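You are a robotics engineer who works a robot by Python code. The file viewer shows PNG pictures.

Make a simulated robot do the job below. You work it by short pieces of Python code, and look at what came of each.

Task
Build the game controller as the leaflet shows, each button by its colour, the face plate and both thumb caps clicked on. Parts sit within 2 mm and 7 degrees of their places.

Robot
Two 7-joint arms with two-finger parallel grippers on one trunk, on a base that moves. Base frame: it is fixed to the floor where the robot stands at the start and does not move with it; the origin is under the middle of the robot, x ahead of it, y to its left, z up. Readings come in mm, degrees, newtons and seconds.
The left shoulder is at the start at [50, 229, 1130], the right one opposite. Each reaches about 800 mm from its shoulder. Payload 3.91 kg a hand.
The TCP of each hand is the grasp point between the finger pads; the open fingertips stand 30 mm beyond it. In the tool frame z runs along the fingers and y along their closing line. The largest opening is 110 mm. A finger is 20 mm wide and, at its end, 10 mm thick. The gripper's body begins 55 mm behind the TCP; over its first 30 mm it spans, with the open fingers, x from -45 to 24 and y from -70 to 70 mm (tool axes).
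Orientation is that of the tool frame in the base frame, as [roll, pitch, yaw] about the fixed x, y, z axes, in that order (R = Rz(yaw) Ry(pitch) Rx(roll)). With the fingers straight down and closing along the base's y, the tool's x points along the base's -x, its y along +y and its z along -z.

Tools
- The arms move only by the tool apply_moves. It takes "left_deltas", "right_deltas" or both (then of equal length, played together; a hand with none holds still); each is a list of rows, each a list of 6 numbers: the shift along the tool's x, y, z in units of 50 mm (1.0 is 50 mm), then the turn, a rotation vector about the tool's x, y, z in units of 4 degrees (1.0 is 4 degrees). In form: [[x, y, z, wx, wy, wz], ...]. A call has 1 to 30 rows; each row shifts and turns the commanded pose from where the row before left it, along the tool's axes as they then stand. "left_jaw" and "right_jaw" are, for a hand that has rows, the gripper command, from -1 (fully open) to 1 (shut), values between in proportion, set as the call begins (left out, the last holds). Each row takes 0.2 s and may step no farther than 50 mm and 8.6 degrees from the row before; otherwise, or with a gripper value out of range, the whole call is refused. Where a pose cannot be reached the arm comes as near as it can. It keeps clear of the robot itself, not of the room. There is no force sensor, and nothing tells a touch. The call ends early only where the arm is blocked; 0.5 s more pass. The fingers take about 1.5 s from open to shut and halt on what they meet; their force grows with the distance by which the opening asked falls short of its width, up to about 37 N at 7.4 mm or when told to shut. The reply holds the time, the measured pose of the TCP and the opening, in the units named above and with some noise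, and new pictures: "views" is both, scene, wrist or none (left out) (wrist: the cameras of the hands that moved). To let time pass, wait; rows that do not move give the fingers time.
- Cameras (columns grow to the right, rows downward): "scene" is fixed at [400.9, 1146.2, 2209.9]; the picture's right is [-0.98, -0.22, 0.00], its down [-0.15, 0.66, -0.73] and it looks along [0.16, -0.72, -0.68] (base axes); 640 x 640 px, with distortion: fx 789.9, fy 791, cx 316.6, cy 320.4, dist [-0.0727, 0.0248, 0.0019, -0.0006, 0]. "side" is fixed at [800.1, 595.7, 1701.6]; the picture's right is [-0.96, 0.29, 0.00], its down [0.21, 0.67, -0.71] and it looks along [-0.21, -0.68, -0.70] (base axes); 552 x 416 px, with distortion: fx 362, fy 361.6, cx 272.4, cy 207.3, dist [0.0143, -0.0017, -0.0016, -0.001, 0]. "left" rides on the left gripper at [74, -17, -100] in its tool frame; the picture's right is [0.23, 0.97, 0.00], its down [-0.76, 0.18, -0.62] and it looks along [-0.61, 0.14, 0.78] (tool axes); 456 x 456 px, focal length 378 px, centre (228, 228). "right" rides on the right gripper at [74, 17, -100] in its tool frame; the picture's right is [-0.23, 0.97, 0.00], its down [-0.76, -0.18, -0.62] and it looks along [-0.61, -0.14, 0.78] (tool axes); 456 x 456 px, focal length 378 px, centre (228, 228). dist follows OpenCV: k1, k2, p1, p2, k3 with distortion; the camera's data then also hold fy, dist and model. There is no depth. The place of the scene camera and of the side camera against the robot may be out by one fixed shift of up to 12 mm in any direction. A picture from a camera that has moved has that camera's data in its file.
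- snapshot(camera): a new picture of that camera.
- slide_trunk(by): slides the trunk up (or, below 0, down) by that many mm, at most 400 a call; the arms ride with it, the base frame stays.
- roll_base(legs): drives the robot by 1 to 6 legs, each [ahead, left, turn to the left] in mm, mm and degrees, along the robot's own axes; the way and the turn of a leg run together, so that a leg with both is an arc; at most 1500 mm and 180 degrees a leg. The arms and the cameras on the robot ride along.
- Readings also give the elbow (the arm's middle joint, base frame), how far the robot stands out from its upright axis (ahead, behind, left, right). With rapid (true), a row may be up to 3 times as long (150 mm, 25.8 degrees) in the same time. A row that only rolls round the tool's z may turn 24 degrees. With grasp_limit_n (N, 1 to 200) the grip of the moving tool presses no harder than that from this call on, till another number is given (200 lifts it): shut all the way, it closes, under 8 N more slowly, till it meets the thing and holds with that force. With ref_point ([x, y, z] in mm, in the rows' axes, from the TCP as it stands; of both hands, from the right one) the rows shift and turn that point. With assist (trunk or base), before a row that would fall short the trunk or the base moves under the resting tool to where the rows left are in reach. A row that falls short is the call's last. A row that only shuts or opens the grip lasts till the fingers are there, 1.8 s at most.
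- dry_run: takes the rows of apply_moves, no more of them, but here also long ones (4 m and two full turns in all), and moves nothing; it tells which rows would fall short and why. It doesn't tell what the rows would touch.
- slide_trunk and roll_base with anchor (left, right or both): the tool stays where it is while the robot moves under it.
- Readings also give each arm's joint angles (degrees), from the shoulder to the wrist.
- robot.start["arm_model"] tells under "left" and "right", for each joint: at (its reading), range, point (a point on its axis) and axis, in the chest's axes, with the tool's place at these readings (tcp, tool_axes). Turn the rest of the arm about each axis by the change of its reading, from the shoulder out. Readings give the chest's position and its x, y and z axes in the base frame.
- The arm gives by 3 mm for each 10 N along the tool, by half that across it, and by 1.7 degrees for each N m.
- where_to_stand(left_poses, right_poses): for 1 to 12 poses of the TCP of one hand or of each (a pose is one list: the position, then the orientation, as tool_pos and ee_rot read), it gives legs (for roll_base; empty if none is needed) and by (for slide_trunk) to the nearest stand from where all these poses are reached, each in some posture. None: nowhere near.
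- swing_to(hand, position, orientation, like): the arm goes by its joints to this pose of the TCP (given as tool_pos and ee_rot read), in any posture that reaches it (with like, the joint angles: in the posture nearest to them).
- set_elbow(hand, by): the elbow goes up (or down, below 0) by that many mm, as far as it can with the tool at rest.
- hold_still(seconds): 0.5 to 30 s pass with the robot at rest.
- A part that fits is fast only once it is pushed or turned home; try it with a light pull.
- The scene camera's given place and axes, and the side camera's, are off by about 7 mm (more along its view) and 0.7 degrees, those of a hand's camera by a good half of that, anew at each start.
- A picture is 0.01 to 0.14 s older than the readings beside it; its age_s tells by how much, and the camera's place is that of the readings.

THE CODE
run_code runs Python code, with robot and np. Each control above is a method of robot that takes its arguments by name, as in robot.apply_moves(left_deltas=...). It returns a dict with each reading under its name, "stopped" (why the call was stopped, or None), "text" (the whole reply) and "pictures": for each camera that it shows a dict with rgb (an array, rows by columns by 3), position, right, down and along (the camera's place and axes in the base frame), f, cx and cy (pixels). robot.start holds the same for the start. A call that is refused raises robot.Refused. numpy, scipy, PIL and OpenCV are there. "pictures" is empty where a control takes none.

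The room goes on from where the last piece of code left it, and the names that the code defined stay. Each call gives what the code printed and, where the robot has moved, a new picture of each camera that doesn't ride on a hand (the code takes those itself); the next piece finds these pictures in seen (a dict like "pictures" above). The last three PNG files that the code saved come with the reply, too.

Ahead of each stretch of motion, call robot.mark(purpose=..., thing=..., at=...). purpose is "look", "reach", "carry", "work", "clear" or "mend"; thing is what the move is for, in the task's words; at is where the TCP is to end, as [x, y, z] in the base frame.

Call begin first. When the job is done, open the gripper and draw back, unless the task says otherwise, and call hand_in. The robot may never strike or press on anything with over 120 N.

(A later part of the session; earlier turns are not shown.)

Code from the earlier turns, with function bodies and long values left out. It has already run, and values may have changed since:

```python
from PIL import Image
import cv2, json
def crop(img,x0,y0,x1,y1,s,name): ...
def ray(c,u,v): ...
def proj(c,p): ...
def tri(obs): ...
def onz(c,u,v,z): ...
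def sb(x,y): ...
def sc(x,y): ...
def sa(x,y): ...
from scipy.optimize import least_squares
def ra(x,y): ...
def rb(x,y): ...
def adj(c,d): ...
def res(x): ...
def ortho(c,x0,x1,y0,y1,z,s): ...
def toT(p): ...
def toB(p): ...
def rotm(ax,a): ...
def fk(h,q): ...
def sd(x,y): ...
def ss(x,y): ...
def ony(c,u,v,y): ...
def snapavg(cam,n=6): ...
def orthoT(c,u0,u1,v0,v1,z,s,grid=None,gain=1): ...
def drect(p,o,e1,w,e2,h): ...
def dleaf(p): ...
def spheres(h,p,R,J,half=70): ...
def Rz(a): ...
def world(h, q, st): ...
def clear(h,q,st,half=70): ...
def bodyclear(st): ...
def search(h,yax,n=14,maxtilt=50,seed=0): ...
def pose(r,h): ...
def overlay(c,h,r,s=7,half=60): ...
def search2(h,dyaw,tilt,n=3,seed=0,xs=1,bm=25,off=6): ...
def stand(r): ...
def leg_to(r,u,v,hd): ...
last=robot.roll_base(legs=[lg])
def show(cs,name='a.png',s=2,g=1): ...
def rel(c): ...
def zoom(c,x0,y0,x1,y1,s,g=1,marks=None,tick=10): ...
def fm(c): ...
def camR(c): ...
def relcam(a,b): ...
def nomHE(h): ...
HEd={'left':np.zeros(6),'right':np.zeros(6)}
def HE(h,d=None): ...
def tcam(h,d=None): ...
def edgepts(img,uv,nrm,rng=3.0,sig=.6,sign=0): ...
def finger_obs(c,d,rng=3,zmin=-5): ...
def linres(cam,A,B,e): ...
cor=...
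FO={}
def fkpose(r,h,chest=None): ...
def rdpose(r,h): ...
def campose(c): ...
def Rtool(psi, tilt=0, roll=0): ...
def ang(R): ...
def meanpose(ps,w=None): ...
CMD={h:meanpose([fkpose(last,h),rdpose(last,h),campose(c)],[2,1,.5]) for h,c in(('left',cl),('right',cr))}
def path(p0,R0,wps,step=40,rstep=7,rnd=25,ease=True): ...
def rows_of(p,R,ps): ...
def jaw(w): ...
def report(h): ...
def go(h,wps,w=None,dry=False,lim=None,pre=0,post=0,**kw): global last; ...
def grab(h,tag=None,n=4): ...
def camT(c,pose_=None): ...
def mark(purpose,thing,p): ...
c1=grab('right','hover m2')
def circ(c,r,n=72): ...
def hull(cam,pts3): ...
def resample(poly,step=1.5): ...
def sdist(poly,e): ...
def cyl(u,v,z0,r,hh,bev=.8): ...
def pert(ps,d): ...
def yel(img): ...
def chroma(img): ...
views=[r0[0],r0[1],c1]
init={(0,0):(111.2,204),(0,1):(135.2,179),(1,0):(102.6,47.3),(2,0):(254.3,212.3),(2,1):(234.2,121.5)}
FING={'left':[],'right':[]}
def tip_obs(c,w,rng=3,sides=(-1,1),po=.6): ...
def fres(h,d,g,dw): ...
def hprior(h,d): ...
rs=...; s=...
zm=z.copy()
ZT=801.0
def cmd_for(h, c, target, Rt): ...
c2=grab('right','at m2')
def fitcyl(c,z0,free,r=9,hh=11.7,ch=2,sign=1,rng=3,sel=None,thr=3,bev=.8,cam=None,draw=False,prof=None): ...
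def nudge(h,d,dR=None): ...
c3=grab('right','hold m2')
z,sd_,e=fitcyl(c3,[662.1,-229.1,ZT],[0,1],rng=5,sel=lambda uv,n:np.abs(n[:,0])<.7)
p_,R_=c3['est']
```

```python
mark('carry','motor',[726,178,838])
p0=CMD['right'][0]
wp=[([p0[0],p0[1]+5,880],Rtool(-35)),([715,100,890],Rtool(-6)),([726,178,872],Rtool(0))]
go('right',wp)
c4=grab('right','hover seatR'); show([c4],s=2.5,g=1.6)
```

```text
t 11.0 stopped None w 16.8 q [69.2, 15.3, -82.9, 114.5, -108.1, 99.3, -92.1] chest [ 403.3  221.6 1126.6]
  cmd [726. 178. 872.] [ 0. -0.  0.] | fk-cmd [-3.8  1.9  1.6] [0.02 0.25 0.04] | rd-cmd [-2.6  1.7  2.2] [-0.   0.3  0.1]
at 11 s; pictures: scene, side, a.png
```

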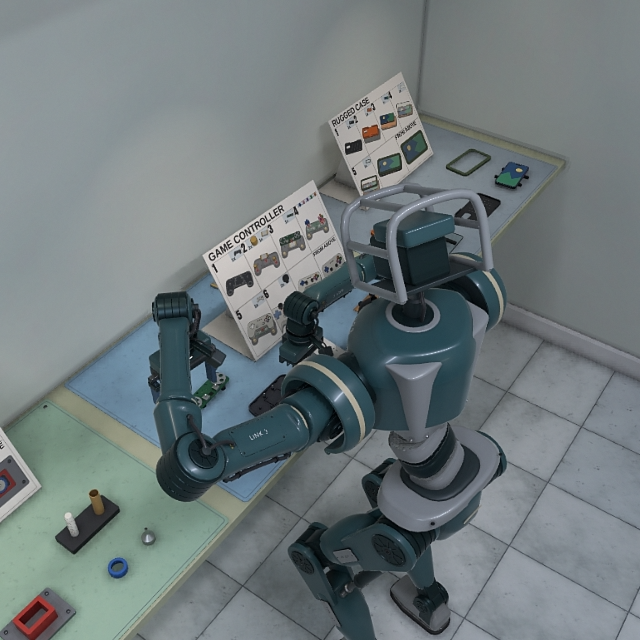

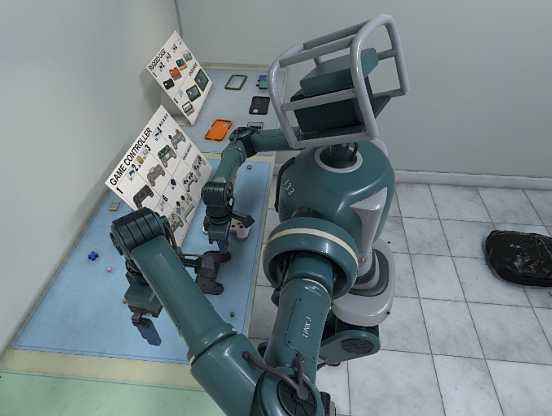

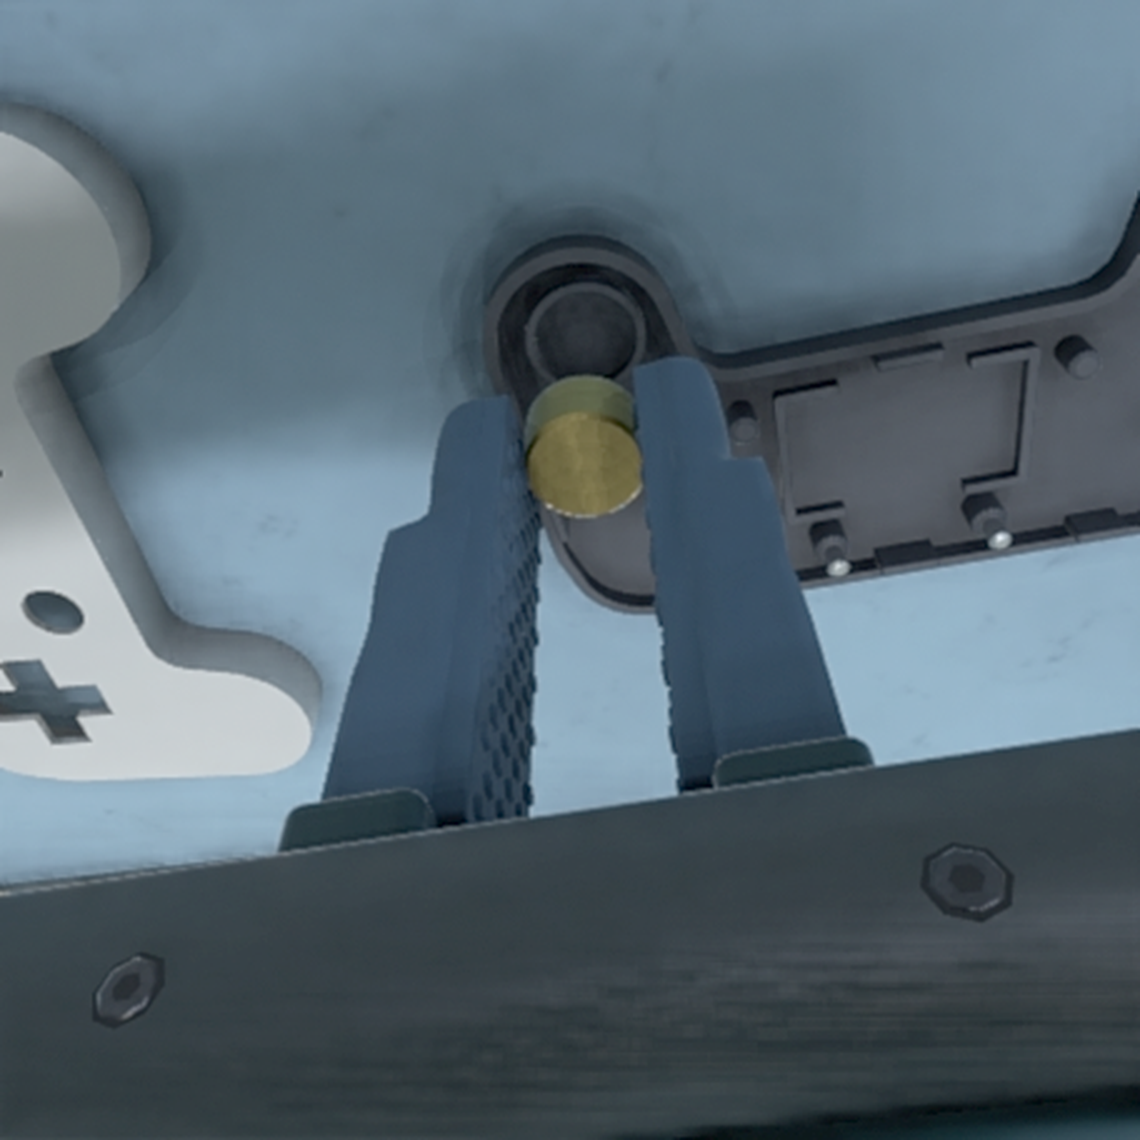

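```python
def orthoC(cam,u0,u1,v0,v1,z,s,grid=10,gain=1,lo=0,hi=255):
    us=u1-(np.arange(int((u1-u0)*s))+.5)/s; vs=v1-(np.arange(int((v1-v0)*s))+.5)/s
    Vg,Ug=np.meshgrid(vs,us); p=np.stack([Ug,Vg,np.full_like(Ug,z)],-1).reshape(-1,3)
    uv=proj(cam,p).reshape(*Ug.shape,2).astype(np.float32)
    im=cv2.remap(cam['rgb'],uv[...,0],uv[...,1],cv2.INTER_CUBIC)
    im=np.ascontiguousarray((255*np.clip((im.astype(float)-lo)/(hi-lo),0,1)**(1/gain)).astype(np.uint8))
    if grid:
        for u in np.arange(np.ceil(u0/grid)*grid,u1,grid):
            y=int((u1-u)*s); cv2.putText(im,str(int(u)),(2,y+4),0,.4,(255,255,0),1)
            for v in np.arange(np.ceil(v0/grid)*grid,v1,grid): cv2.circle(im,(int((v1-v)*s),y),1,(255,0,0),-1)
        for v in np.arange(np.ceil(v0/grid)*grid,v1,grid):
            cv2.putText(im,str(int(v)),(int((v1-v)*s)-12,12),0,.4,(255,255,0),1)
    return im
c4['rgb']=snapavg('right',12)['rgb']
def stretch(c,lo,hi): d=dict(c); d['rgb']=(255*np.clip((c['rgb'].astype(float)-lo)/(hi-lo),0,1)).astype(np.uint8); return d
Image.fromarray(zoom(stretch(c4,0,120),180,80,300,220,9,1.3)).save('a.png')
Image.fromarray(zoom(stretch(c4,0,130),280,100,456,250,8,1.2)).save('b.png')
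Image.fromarray(orthoC(camT(c4),700,810,150,290,ZT+4,9,hi=130,gain=1.2)).save('c.png')
```

```text
at 11 s; pictures: a.png, b.png, c.png
```

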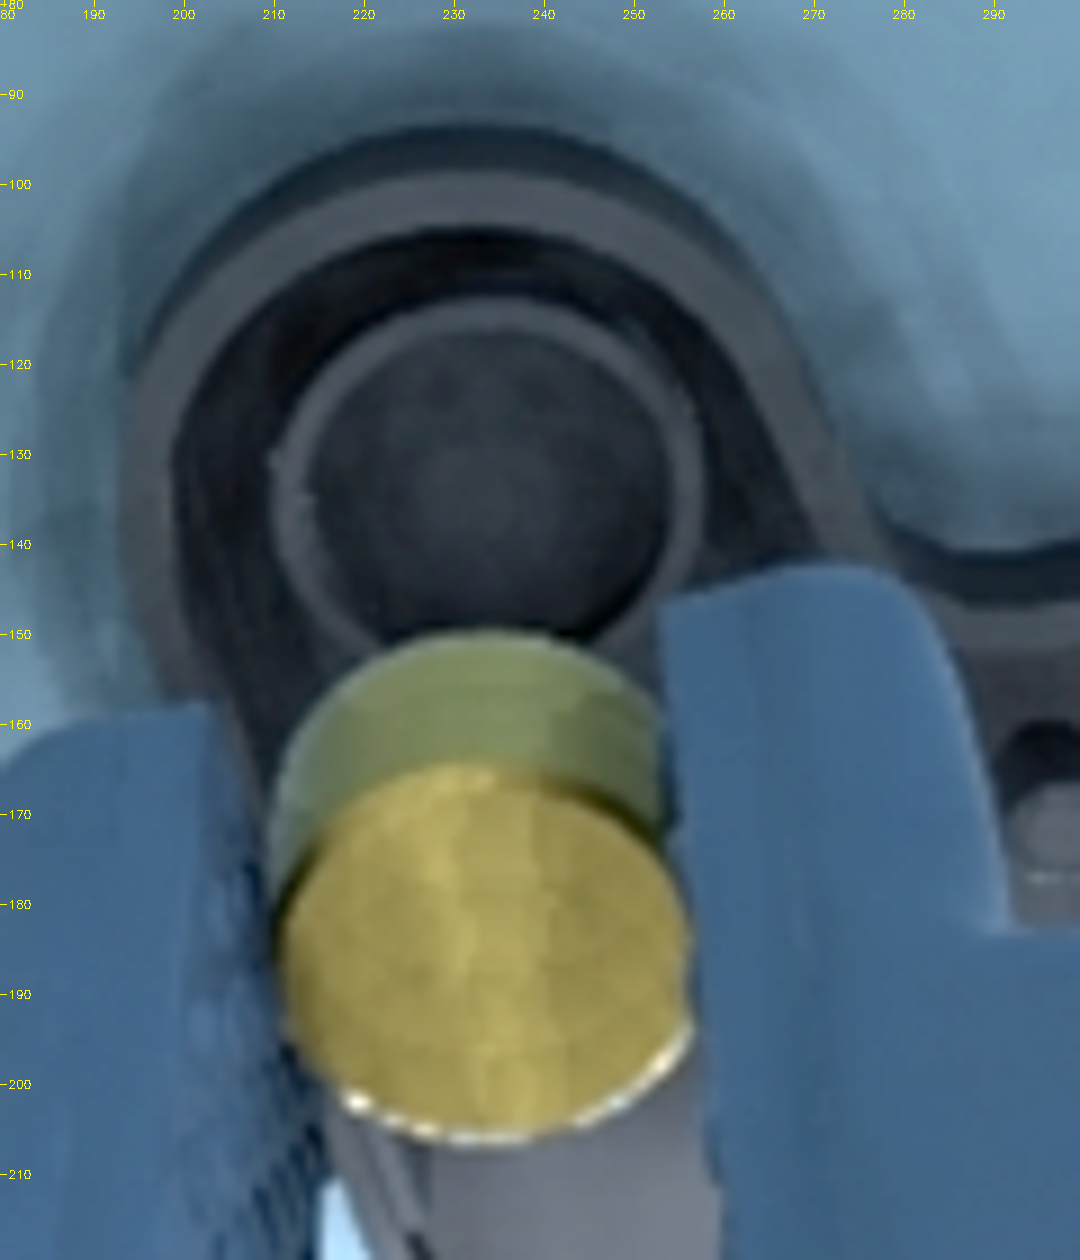

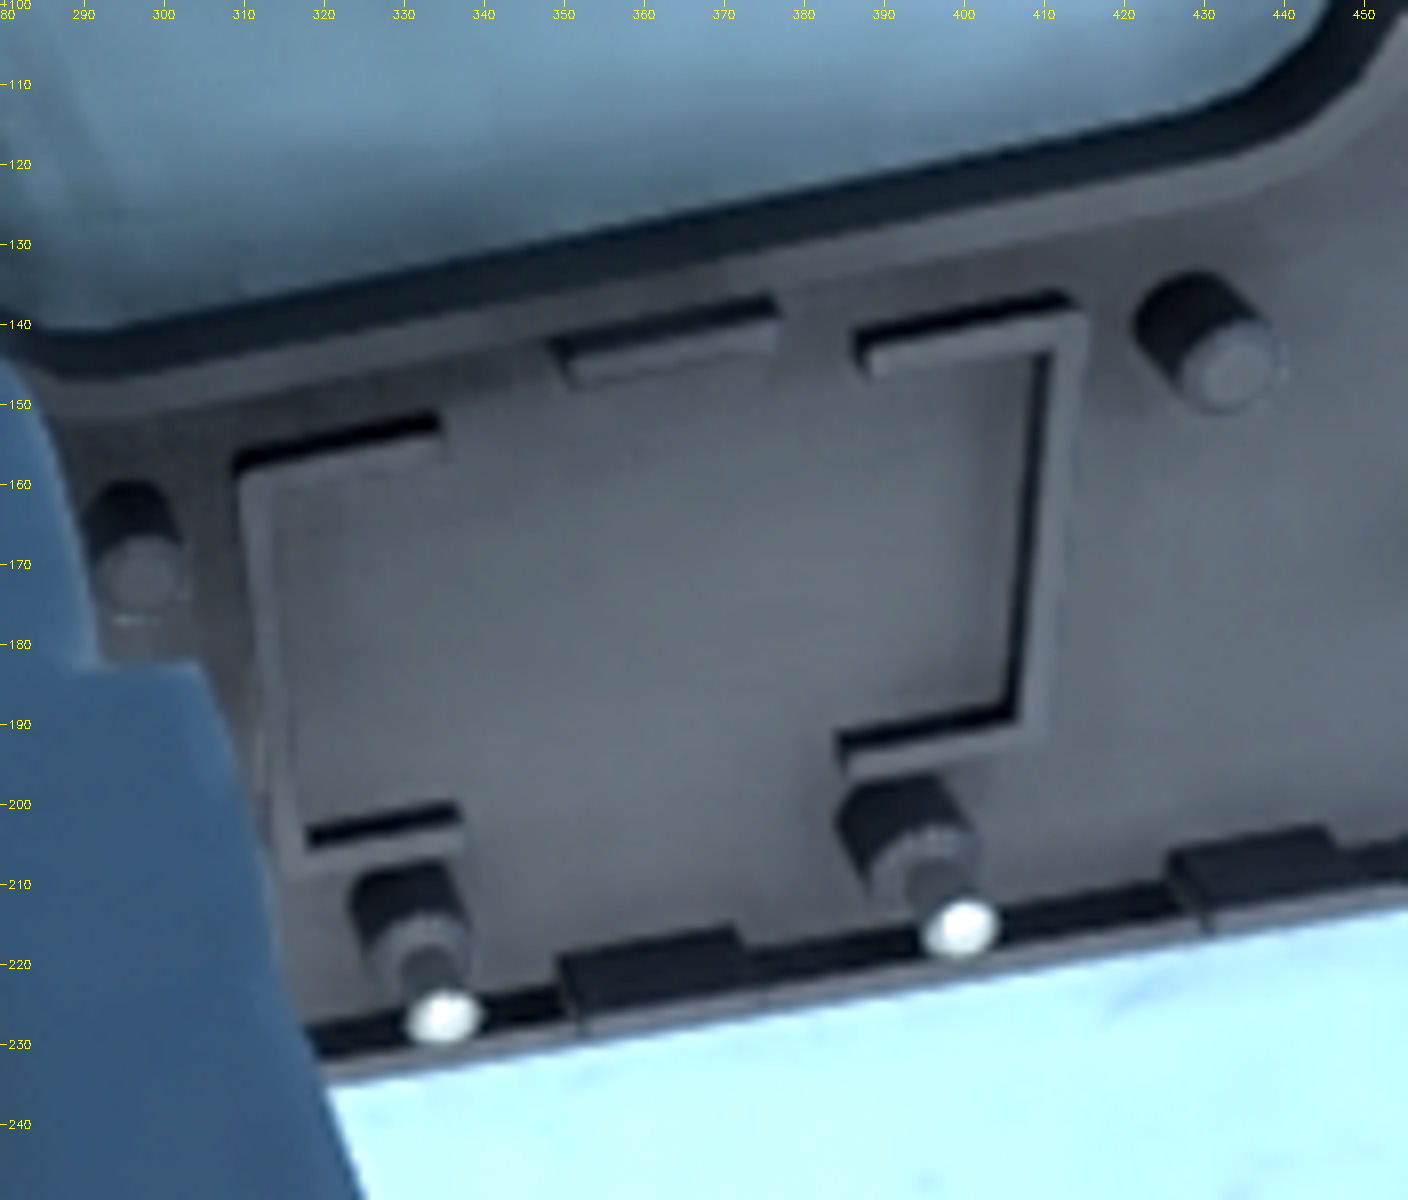

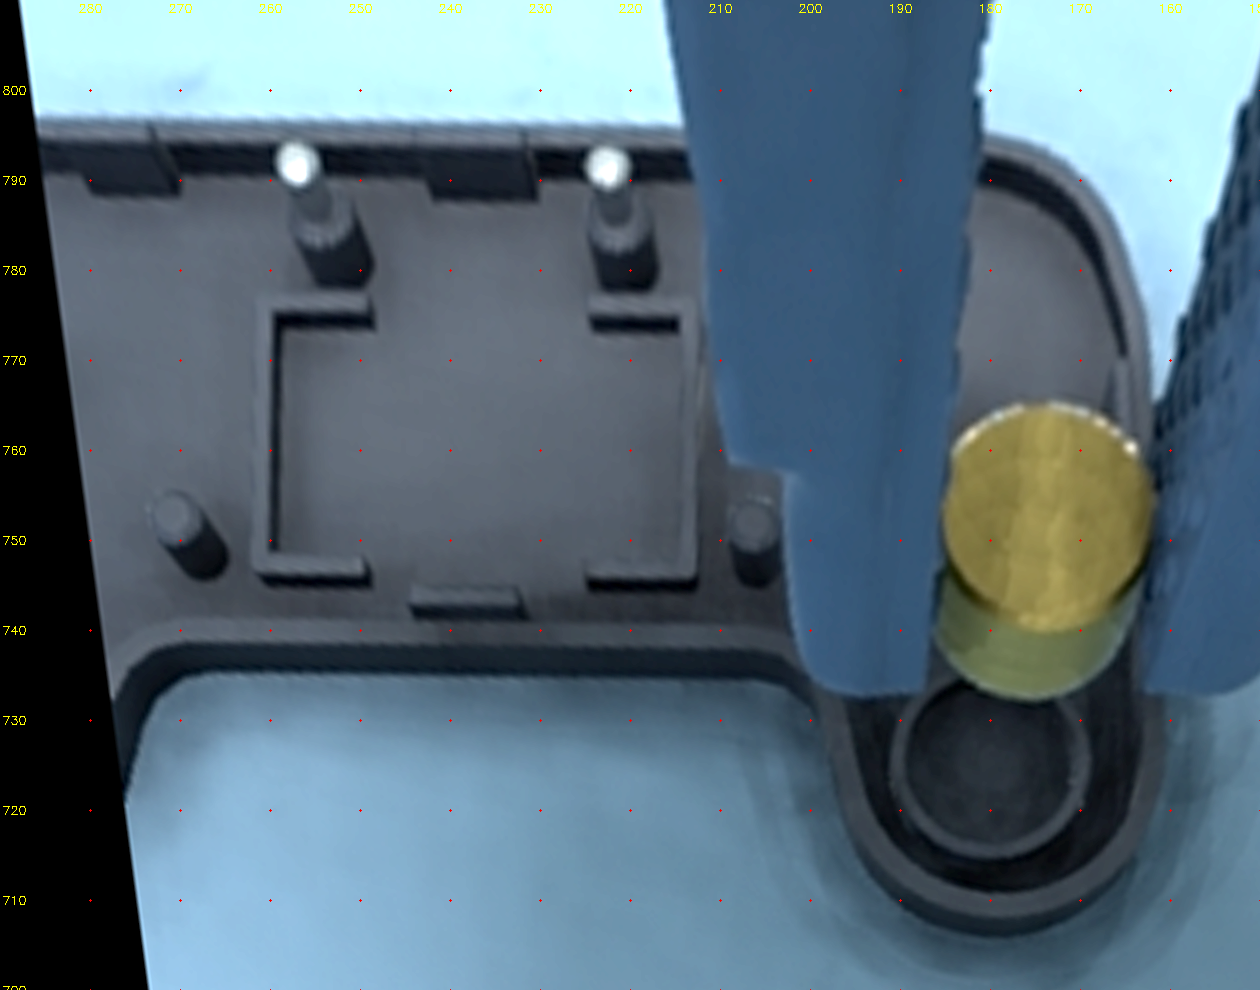

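```python
def gray(c): return c['rgb'].astype(np.float32).mean(2)
def arc_obs(cam,img,cen,r,a0,a1,sign,rng=1.5,thr=2,n=40):
    a=np.radians(np.linspace(a0,a1,n)); d=np.stack([np.cos(a),np.sin(a),0*a],1)
    uv=proj(cam,cen+d*r); u2=proj(cam,cen+d*(r+.1)); t=proj(cam,cen+np.stack([np.cos(a+.01),np.sin(a+.01),0*a],1)*r)-uv; t/=np.linalg.norm(t,axis=1)[:,None]
    nr=np.stack([t[:,1],-t[:,0]],1); nr*=np.sign(((u2-uv)*nr).sum(1))[:,None]
    e,st=edgepts(img,uv,nr,rng,sign=sign); return e[st>thr]
def back(cam,e,z):
    e=np.atleast_2d(e); d=np.outer((e[:,0]-cam['cx'])/cam['f'],cam['right'])+np.outer((e[:,1]-cam['cy'])/cam['f'],cam['down'])+cam['along']
    return cam['position']+d*((z-cam['position'][2])/d[:,2])[:,None]
def circfit(cam,img,cen,r,a0,a1,sign,fixr=False,rng=2):
    cen=np.array(cen,float)
    for it in range(3):
        e=arc_obs(cam,img,cen,r,a0,a1,sign,rng if it==0 else 1.5); q=back(cam,e,cen[2])[:,:2]
        s=least_squares(lambda z:(np.linalg.norm(q-z[:2],axis=1)-(r if fixr else z[2]))/.15,[*cen[:2],r],loss='soft_l1'); cen[:2]=s.x[:2]; r=r if fixr else s.x[2]
    return cen,round(r,2),round(np.std(s.fun)*.15,2),len(e)
cam=camT(c4);g=gray(c4);print(cam['position'],c4['est'][0])
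for zz in(805,807):
    k=(cam['position'][2]-zz)/(cam['position'][2]-805); c0=np.r_[cam['position'][:2]+(np.array([725.6,180])-cam['position'][:2])*k,zz]
    print('ring out',circfit(cam,g,c0,11,60,300,-1),'in',circfit(cam,g,c0,9.4,50,310,1))
print('wall top in',circfit(cam,g,[726,179.3,807],15.4,110,260,1),'top out',circfit(cam,g,[726,179.3,807],17.8,130,230,-1),'bottom',circfit(cam,g,[726,179.3,801],17.8,130,230,1))
def holdcam(c): d=tcam(c['hand']); Fm=np.diag([-1.,1,-1]); return {**d,'position':Fm@d['position'],'right':Fm@d['right'],'down':Fm@d['down'],'along':Fm@d['along'],'rgb':c['rgb']}
for c in(c3,c4):
    z,sd_,e=fitcyl(c,[.6,0,-34.4],[0,1],rng=3,sel=lambda uv,n:np.abs(n[:,0])<.7,cam=holdcam(c),ch=lambda im:-chroma(im));print(z,sd_)
```

```text
[650.16961626 193.96269668 967.87797863] [722.86280652 179.71120323 874.02855013]
ring out (array([725.72055965, 179.93614093, 805.        ]), np.float64(11.07), np.float64(0.15), 40) in (array([725.71269141, 179.95358651, 805.        ]), np.float64(9.52), np.float64(0.16), 39)
ring out (array([724.78590635, 180.10907929, 807.        ]), np.float64(10.93), np.float64(0.15), 40) in (array([724.78612347, 180.12298842, 807.        ]), np.float64(9.41), np.float64(0.16), 39)
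wall top in (array([725.28623212, 179.01868802, 807.        ]), np.float64(15.36), np.float64(0.09), 40) top out (array([725.49637596, 178.94462486, 807.        ]), np.float64(18.12), np.float64(0.04), 40) bottom (array([725.20560478, 178.99844621, 801.        ]), np.float64(18.04), np.float64(0.05), 40)
[  0.75146048  -0.13016287 -34.4       ] 0.2505000558550911
[  0.44653459  -0.22023604 -34.4       ] 0.5947812284620769
at 11 s; pictures: none, as the robot has not moved
```

```python
go('right',[cmd_for('right',c4,[724.8,180.15,842.2],Rtool(0))],step=25)
c5=grab('right','near seatR',8)
cam=camT(c5);g=gray(c5);print(c5['est'][0],ang(c5['est'][1]))
print('ring out',circfit(cam,g,[725.5,180,805.5],11,120,240,-1,True,4))
print('top out',circfit(cam,g,[725.4,179,807],18.1,130,230,-1,True,4),'bottom',circfit(cam,g,[725.2,179,801],18.05,130,230,1,True,4))
Image.fromarray(zoom(stretch(c5,0,130),180,110,300,220,10,1.3)).save('a.png')
```

```text
t 12.2 stopped None w 16.8 q [66.6, 15.9, -86.0, 111.7, -111.5, 95.7, -94.5] chest [ 403.3  221.7 1126.6]
  cmd [727.9 178.4 840.2] [-0.01 -0.26 -0.06] | fk-cmd [-1.5  0.1 -0.3] [-0.06 -0.16  0.12] | rd-cmd [0.2 0.8 0.2] [-0.09  0.06  0.16]
[727.30610881 178.8427303  840.19198494] [-0.06554608 -0.34484778  0.07989621]
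ring out (array([725.70861051, 180.70034157, 805.5       ]), 11, np.float64(0.29), 23)
top out (array([725.64935729, 178.28321241, 807.        ]), 18.1, np.float64(0.06), 9) bottom (array([725.37779476, 178.90445419, 801.        ]), 18.05, np.float64(0.04), 40)
at 12 s; pictures: scene, side, a.png
```

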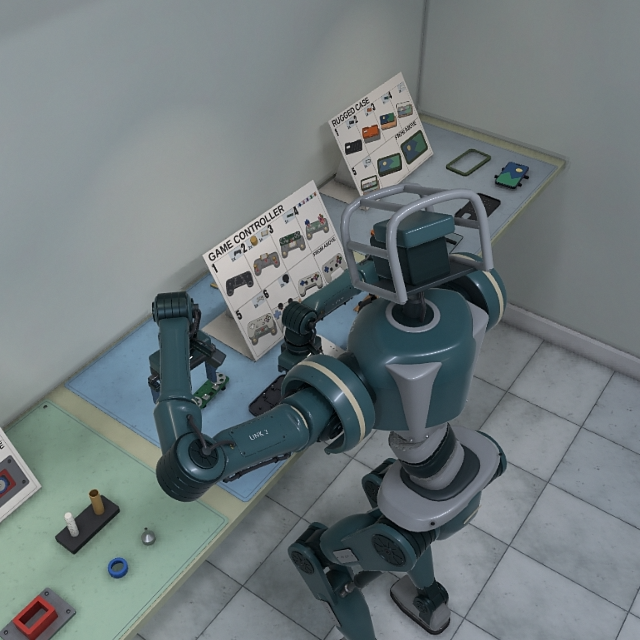

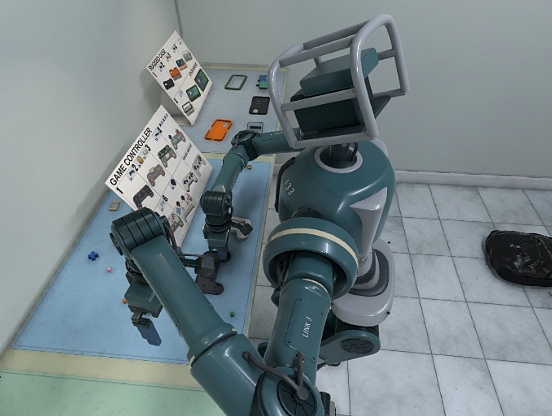

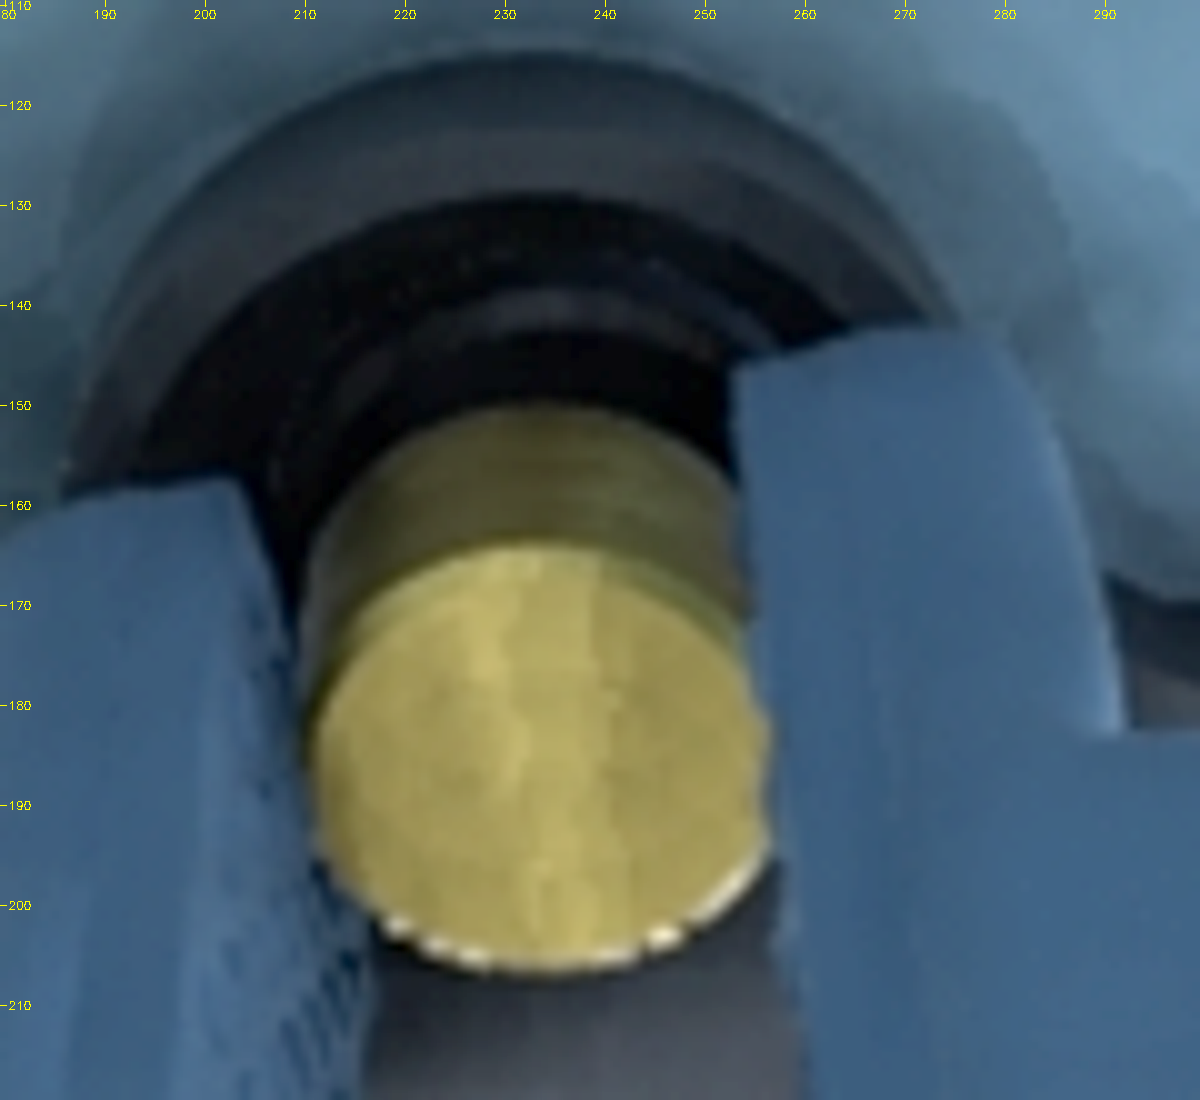

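```python
go('right',[([725.4,179.8,841.3],Rtool(0))],post=1)
c6=grab('right','near seatR2',8)
cam=camT(c6);g=gray(c6);print(c6['est'][0],ang(c6['est'][1]))
print('ring out',circfit(cam,g,[725.5,180,805.5],11,140,220,-1,True,2))
print('wall in',circfit(cam,g,[725.3,179,807],15.36,110,240,1,True,3),'bottom',circfit(cam,g,[725.2,179,801],18.05,120,230,1,True,4))
Image.fromarray(zoom(stretch(c6,0,110),180,110,300,220,10,1.5)).save('a.png')
```

```text
t 12.7 stopped None w 16.8 q [66.7, 15.7, -86.1, 112.2, -111.7, 95.8, -94.0] chest [ 403.3  221.7 1126.6]
  cmd [725.4 179.8 841.3] [ 0. -0.  0.] | fk-cmd [-0.9  0.3 -0.1] [ 0.09 -0.09  0.1 ] | rd-cmd [0.4 0.3 1.2] [-0.  -0.1  0.2]
[725.18432958 180.10305039 841.68605794] [ 0.06288922 -0.08965916  0.12592027]
ring out (array([725.75717036, 179.61853998, 805.5       ]), 11, np.float64(0.05), 5)
wall in (array([725.26617076, 178.97852282, 807.        ]), 15.36, np.float64(0.1), 32) bottom (array([725.14149622, 179.1209029 , 801.        ]), 18.05, np.float64(0.08), 39)
at 13 s; pictures: scene, side, a.png
```

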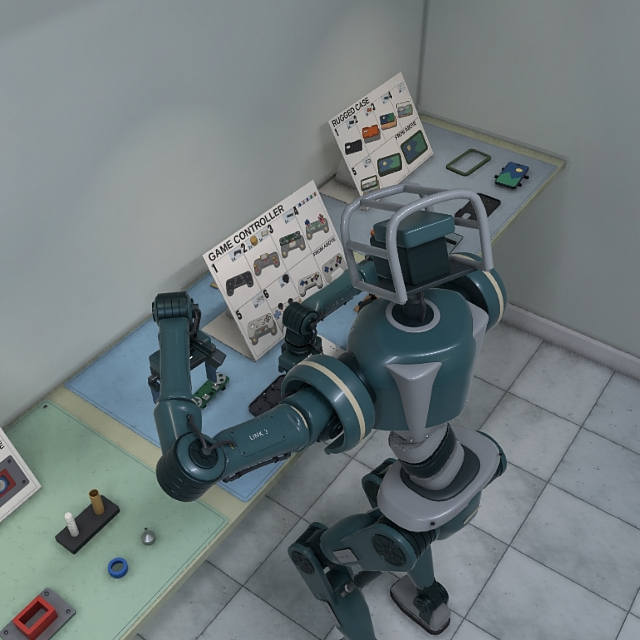

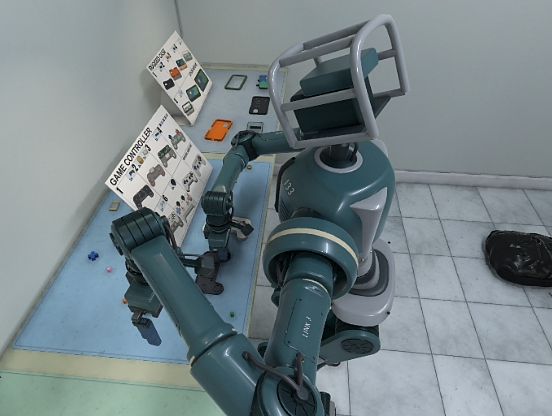

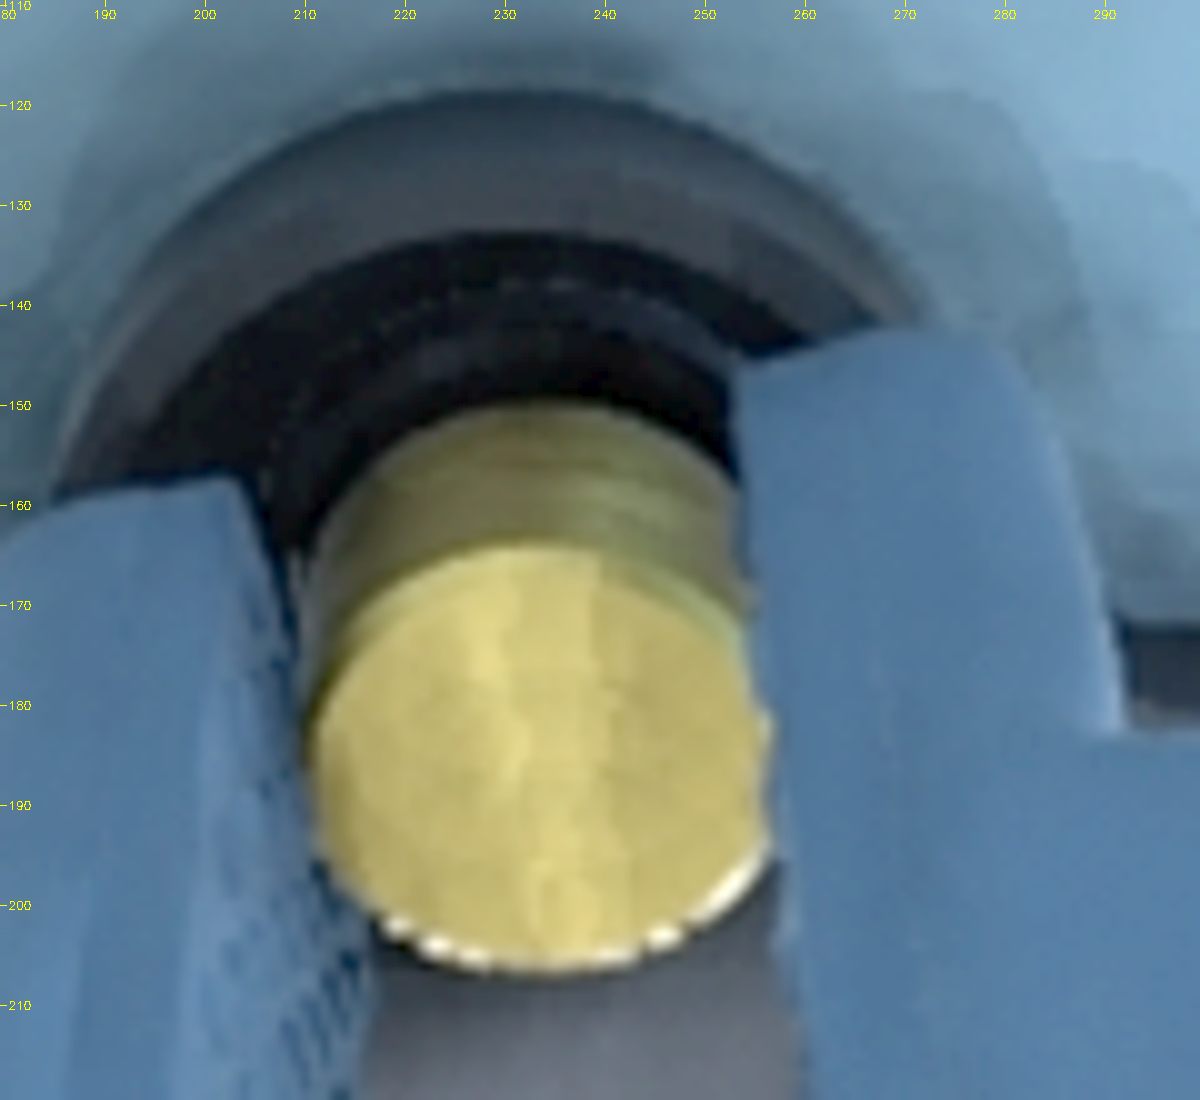

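```python
go('right',[([725.15,179.8,837.3],Rtool(0))],step=2.5,post=1,ease=False)
c7=grab('right','in seatR',6)
cam=camT(c7);g=gray(c7);print(c7['est'][0],ang(c7['est'][1]))
print('wall in',circfit(cam,g,[725.3,179,807],15.36,120,240,1,True,3),'bottom',circfit(cam,g,[725.2,179,801],18.05,130,230,1,True,4))
for c in(c6,c7):
    z,sd_,e=fitcyl(c,[.6,0,-34.4],[0,1],rng=3,sel=lambda uv,n:np.abs(n[:,0])<.7,cam=holdcam(c),ch=lambda im:-chroma(im));print(z,sd_)
Image.fromarray(zoom(stretch(c7,0,110),180,110,300,220,8,1.5)).save('a.png')
```

```text
t 13.4 stopped None w 16.8 q [66.4, 15.6, -86.4, 112.0, -112.0, 95.5, -94.0] chest [ 403.2  221.7 1126.7]
  cmd [725.2 179.8 837.3] [ 0. -0.  0.] | fk-cmd [-1.5  1.1  0.9] [ 0.07 -0.2   0.15] | rd-cmd [0.9 1.5 0.7] [-0.  -0.1  0.2]
[724.75641174 180.95860856 838.41281994] [ 0.04012163 -0.1581348   0.16753888]
wall in (array([724.77382135, 179.44301494, 807.        ]), 15.36, np.float64(0.07), 31) bottom (array([724.72981677, 179.52344581, 801.        ]), 18.05, np.float64(0.04), 39)
[  1.10479463  -0.41021327 -34.4       ] 0.6048270184786446
[  0.90178817  -0.21764945 -34.4       ] 0.8861461635801154
at 13 s; pictures: scene, side, a.png
```

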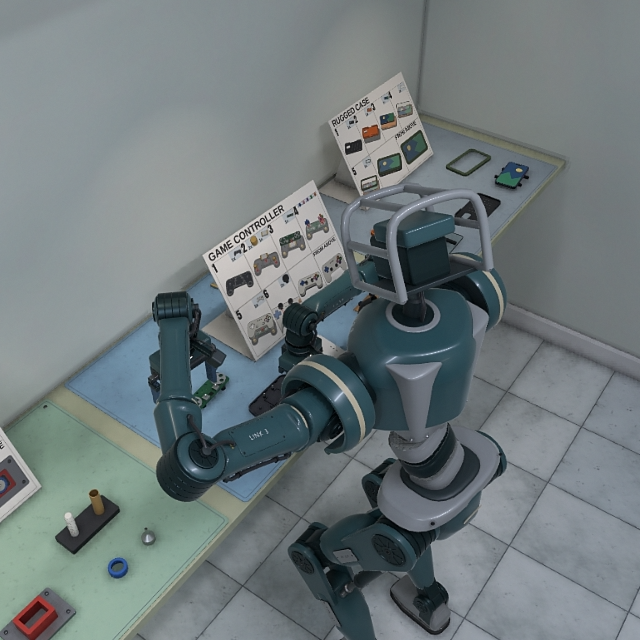

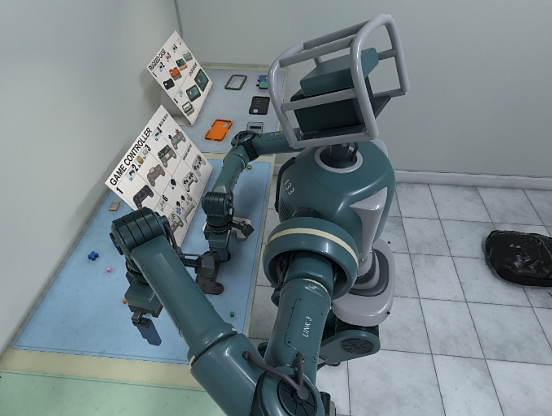

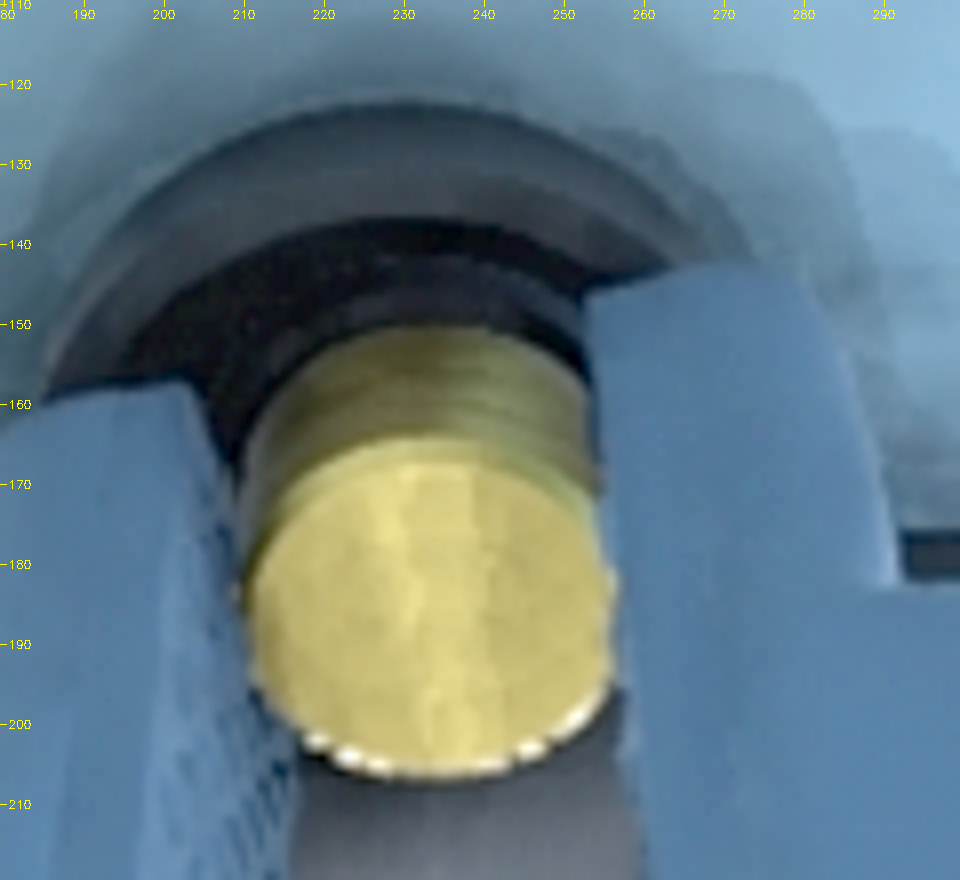

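```python
mark('clear','motor',[725,180,880])
go('right',[],w=36,post=1)
c8=grab('right','released R',8)
cam=camT(c8);g=gray(c8);print(c8['est'][0],ang(c8['est'][1]))
print('wall in',circfit(cam,g,[725.3,179,807],15.36,120,240,1,True,3),'bottom',circfit(cam,g,[725.2,179,801],18.05,130,230,1,True,4))
Image.fromarray(zoom(stretch(c8,0,110),170,110,300,220,8,1.5)).save('a.png')
```

```text
t 14.2 stopped None w 35.6 q [66.5, 15.5, -86.4, 111.9, -112.0, 95.5, -94.1] chest [ 403.2  221.8 1126.6]
  cmd [725.2 179.8 837.3] [ 0. -0.  0.] | fk-cmd [-0.9  1.6  1.2] [ 0.18 -0.11  0.12] | rd-cmd [-0.1  1.6  0.8] [0.1 0.  0.1]
[724.80176601 181.40673413 838.553598  ] [ 0.14354109 -0.08786079  0.11862833]
wall in (array([725.22273617, 178.56395062, 807.        ]), 15.36, np.float64(0.05), 40) bottom (array([725.09518075, 178.68179416, 801.        ]), 18.05, np.float64(0.04), 40)
at 14 s; pictures: scene, side, a.png
```

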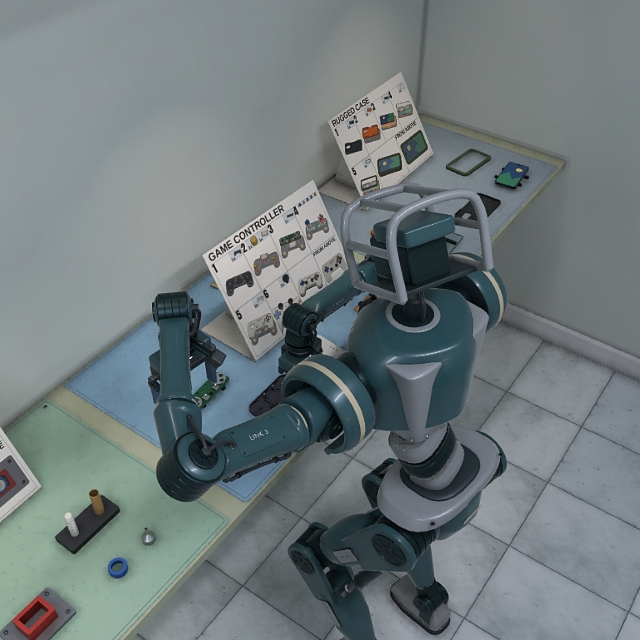

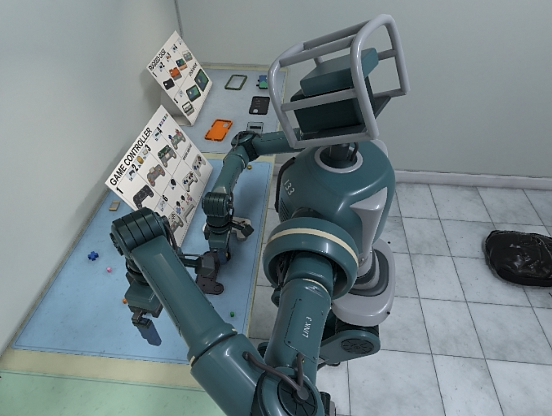

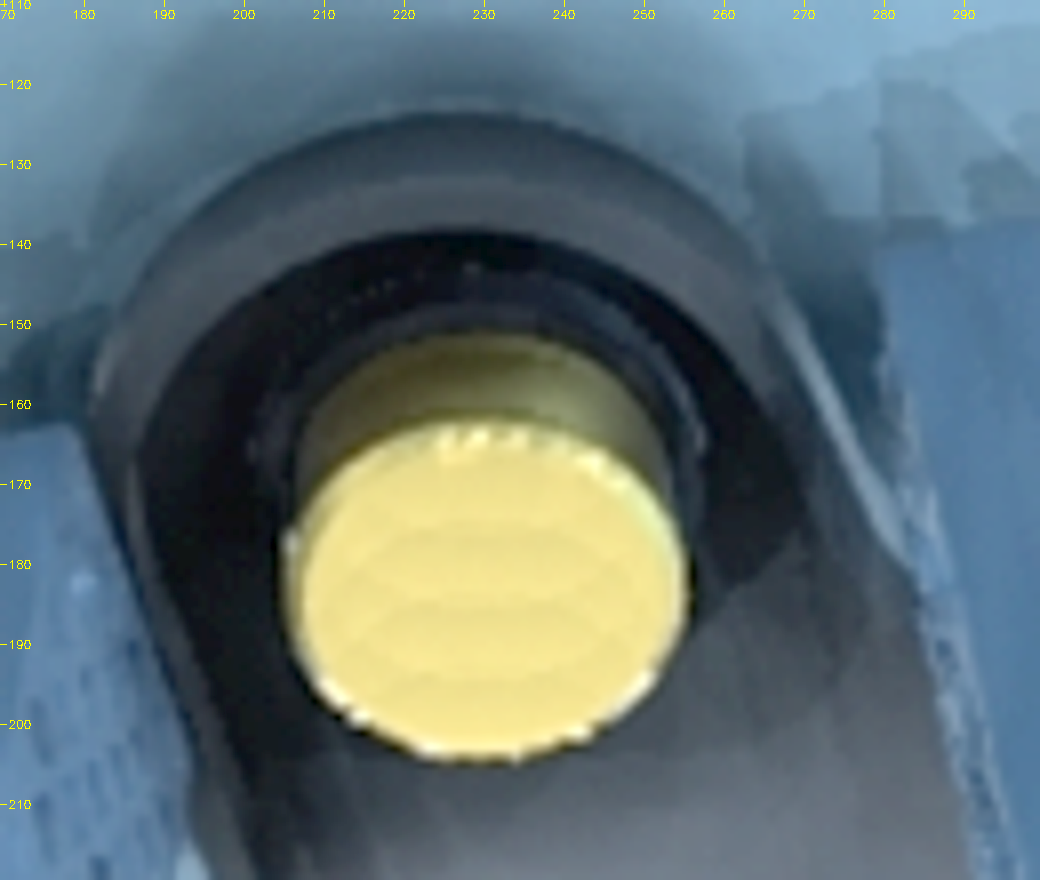

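```python
mark('reach','motor',[707.2,-261.5,837])
p0=CMD['right'][0]
go('right',[([p0[0],p0[1],880],Rtool(0)),([712,-200,885],Rtool(-31)),([707.2,-262.2,868],Rtool(-35)),([707.2,-262.2,836.3],Rtool(-35))],post=1,rnd=18)
c9=grab('right','at m1')
z,sd_,e=fitcyl(c9,[707.2,-261.5,ZT],[0,1],rng=5);p_,R_=c9['est'];print(z,sd_,R_.T@(z-p_))
Image.fromarray(zoom(c9,140,100,340,240,5,1.3,e)).save('a.png')
```

```text
t 17.5 stopped None w 35.8 q [56.5, 83.5, -73.0, 107.5, -98.5, 75.3, -128.9] chest [ 403.3  221.7 1127. ]
  cmd [ 707.2 -262.2  836.3] [-35.  -0.   0.] | fk-cmd [-0.8  1.8 -1.8] [-0.1   0.14  0.25] | rd-cmd [ 0.3  0.8 -0.8] [-0.1  0.3  0.2]
[ 707.21553106 -260.76544349  801.        ] 0.3804891705181569 [-0.06932228 -0.09085427 33.90088981]
at 18 s; pictures: scene, side, a.png
```

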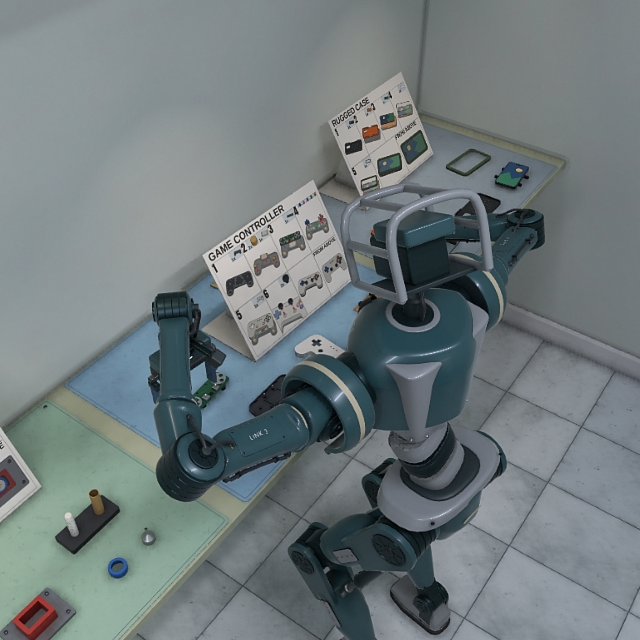

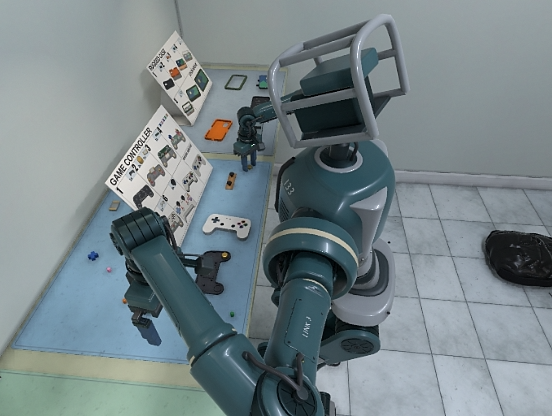

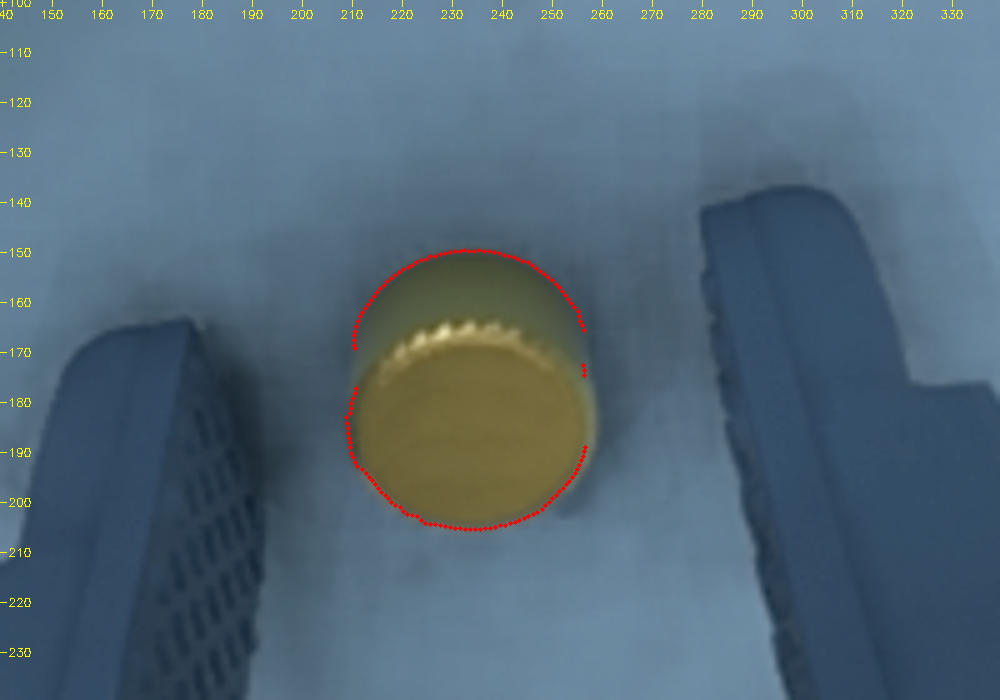

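```python
go('right',[nudge('right',[0,0,-1.2])],w=0,lim=15,post=1)
c10=grab('right','hold m1')
z,sd_,e=fitcyl(c10,[707.2,-261,ZT],[0,1],rng=5,sel=lambda uv,n:np.abs(n[:,0])<.7);p_,R_=c10['est'];hold=R_.T@(z-p_);print(z,sd_,hold)
if 15.5<last['right_gripper_width']<18.5:
    mark('carry','motor',[725,294,839])
    p0=CMD['right'][0]
    go('right',[([p0[0],p0[1]+5,882],Rtool(-35)),([722,240,888],Rtool(0)),([725,294,868],Rtool(0))],post=1)
    c11=grab('right','hover seatL',10); show([c11],s=2.5,g=1.6)
```

```text
t 18.4 stopped None w 21.3 q [56.7, 83.6, -72.8, 107.6, -98.4, 75.6, -128.9] chest [ 403.3  221.7 1127. ]
  cmd [ 707.2 -262.2  837.5] [-35.  -0.   0.] | fk-cmd [-0.4  1.5 -0.6] [-0.13  0.24  0.25] | rd-cmd [ 0.4  0.9 -0.9] [-0.1  0.3  0.2]
[ 707.4254586 -261.2411025  801.       ] 0.23980486984313298 [-0.11686062 -0.39967334 35.9489099 ]
at 19 s; pictures: scene, side
```

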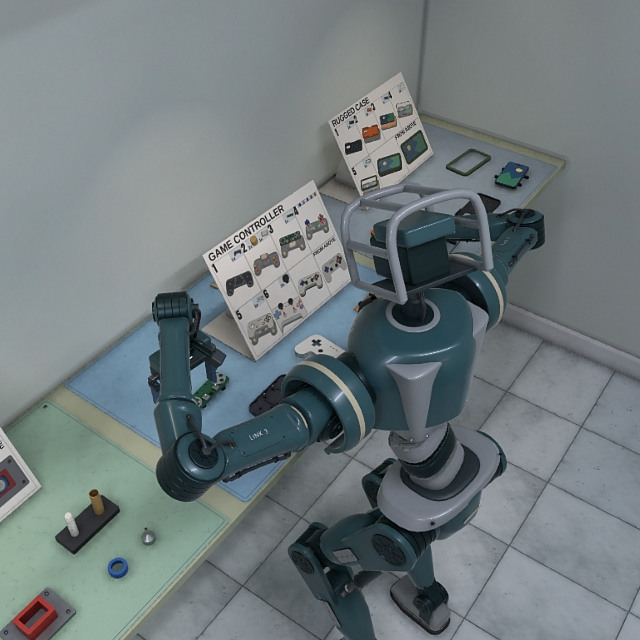

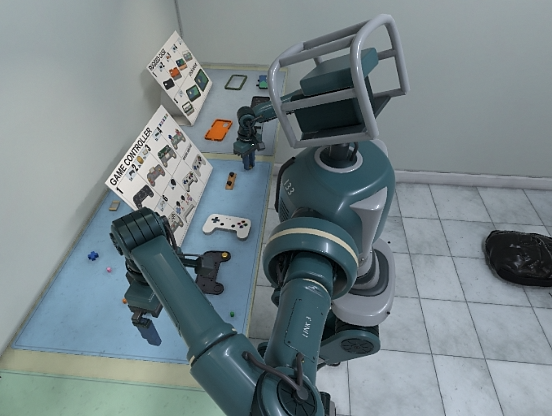

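```python
c10=grab('right','hold m1')
z,sd_,e=fitcyl(c10,[707.2,-261,ZT],[0,1],rng=5,sel=lambda uv,n:np.abs(n[:,0])<.7);p_,R_=c10['est'];hold=R_.T@(z-p_);print(z,sd_,hold)
Image.fromarray(np.hstack([zoom(c10,170,120,300,220,5,1.3),zoom(c3,170,120,300,220,5,1.3)])).save('a.png')
```

```text
[ 707.41990046 -261.25457702  801.        ] 0.27797678580603763 [-0.11980173 -0.4132069  35.9490943 ]
at 19 s; pictures: a.png
```

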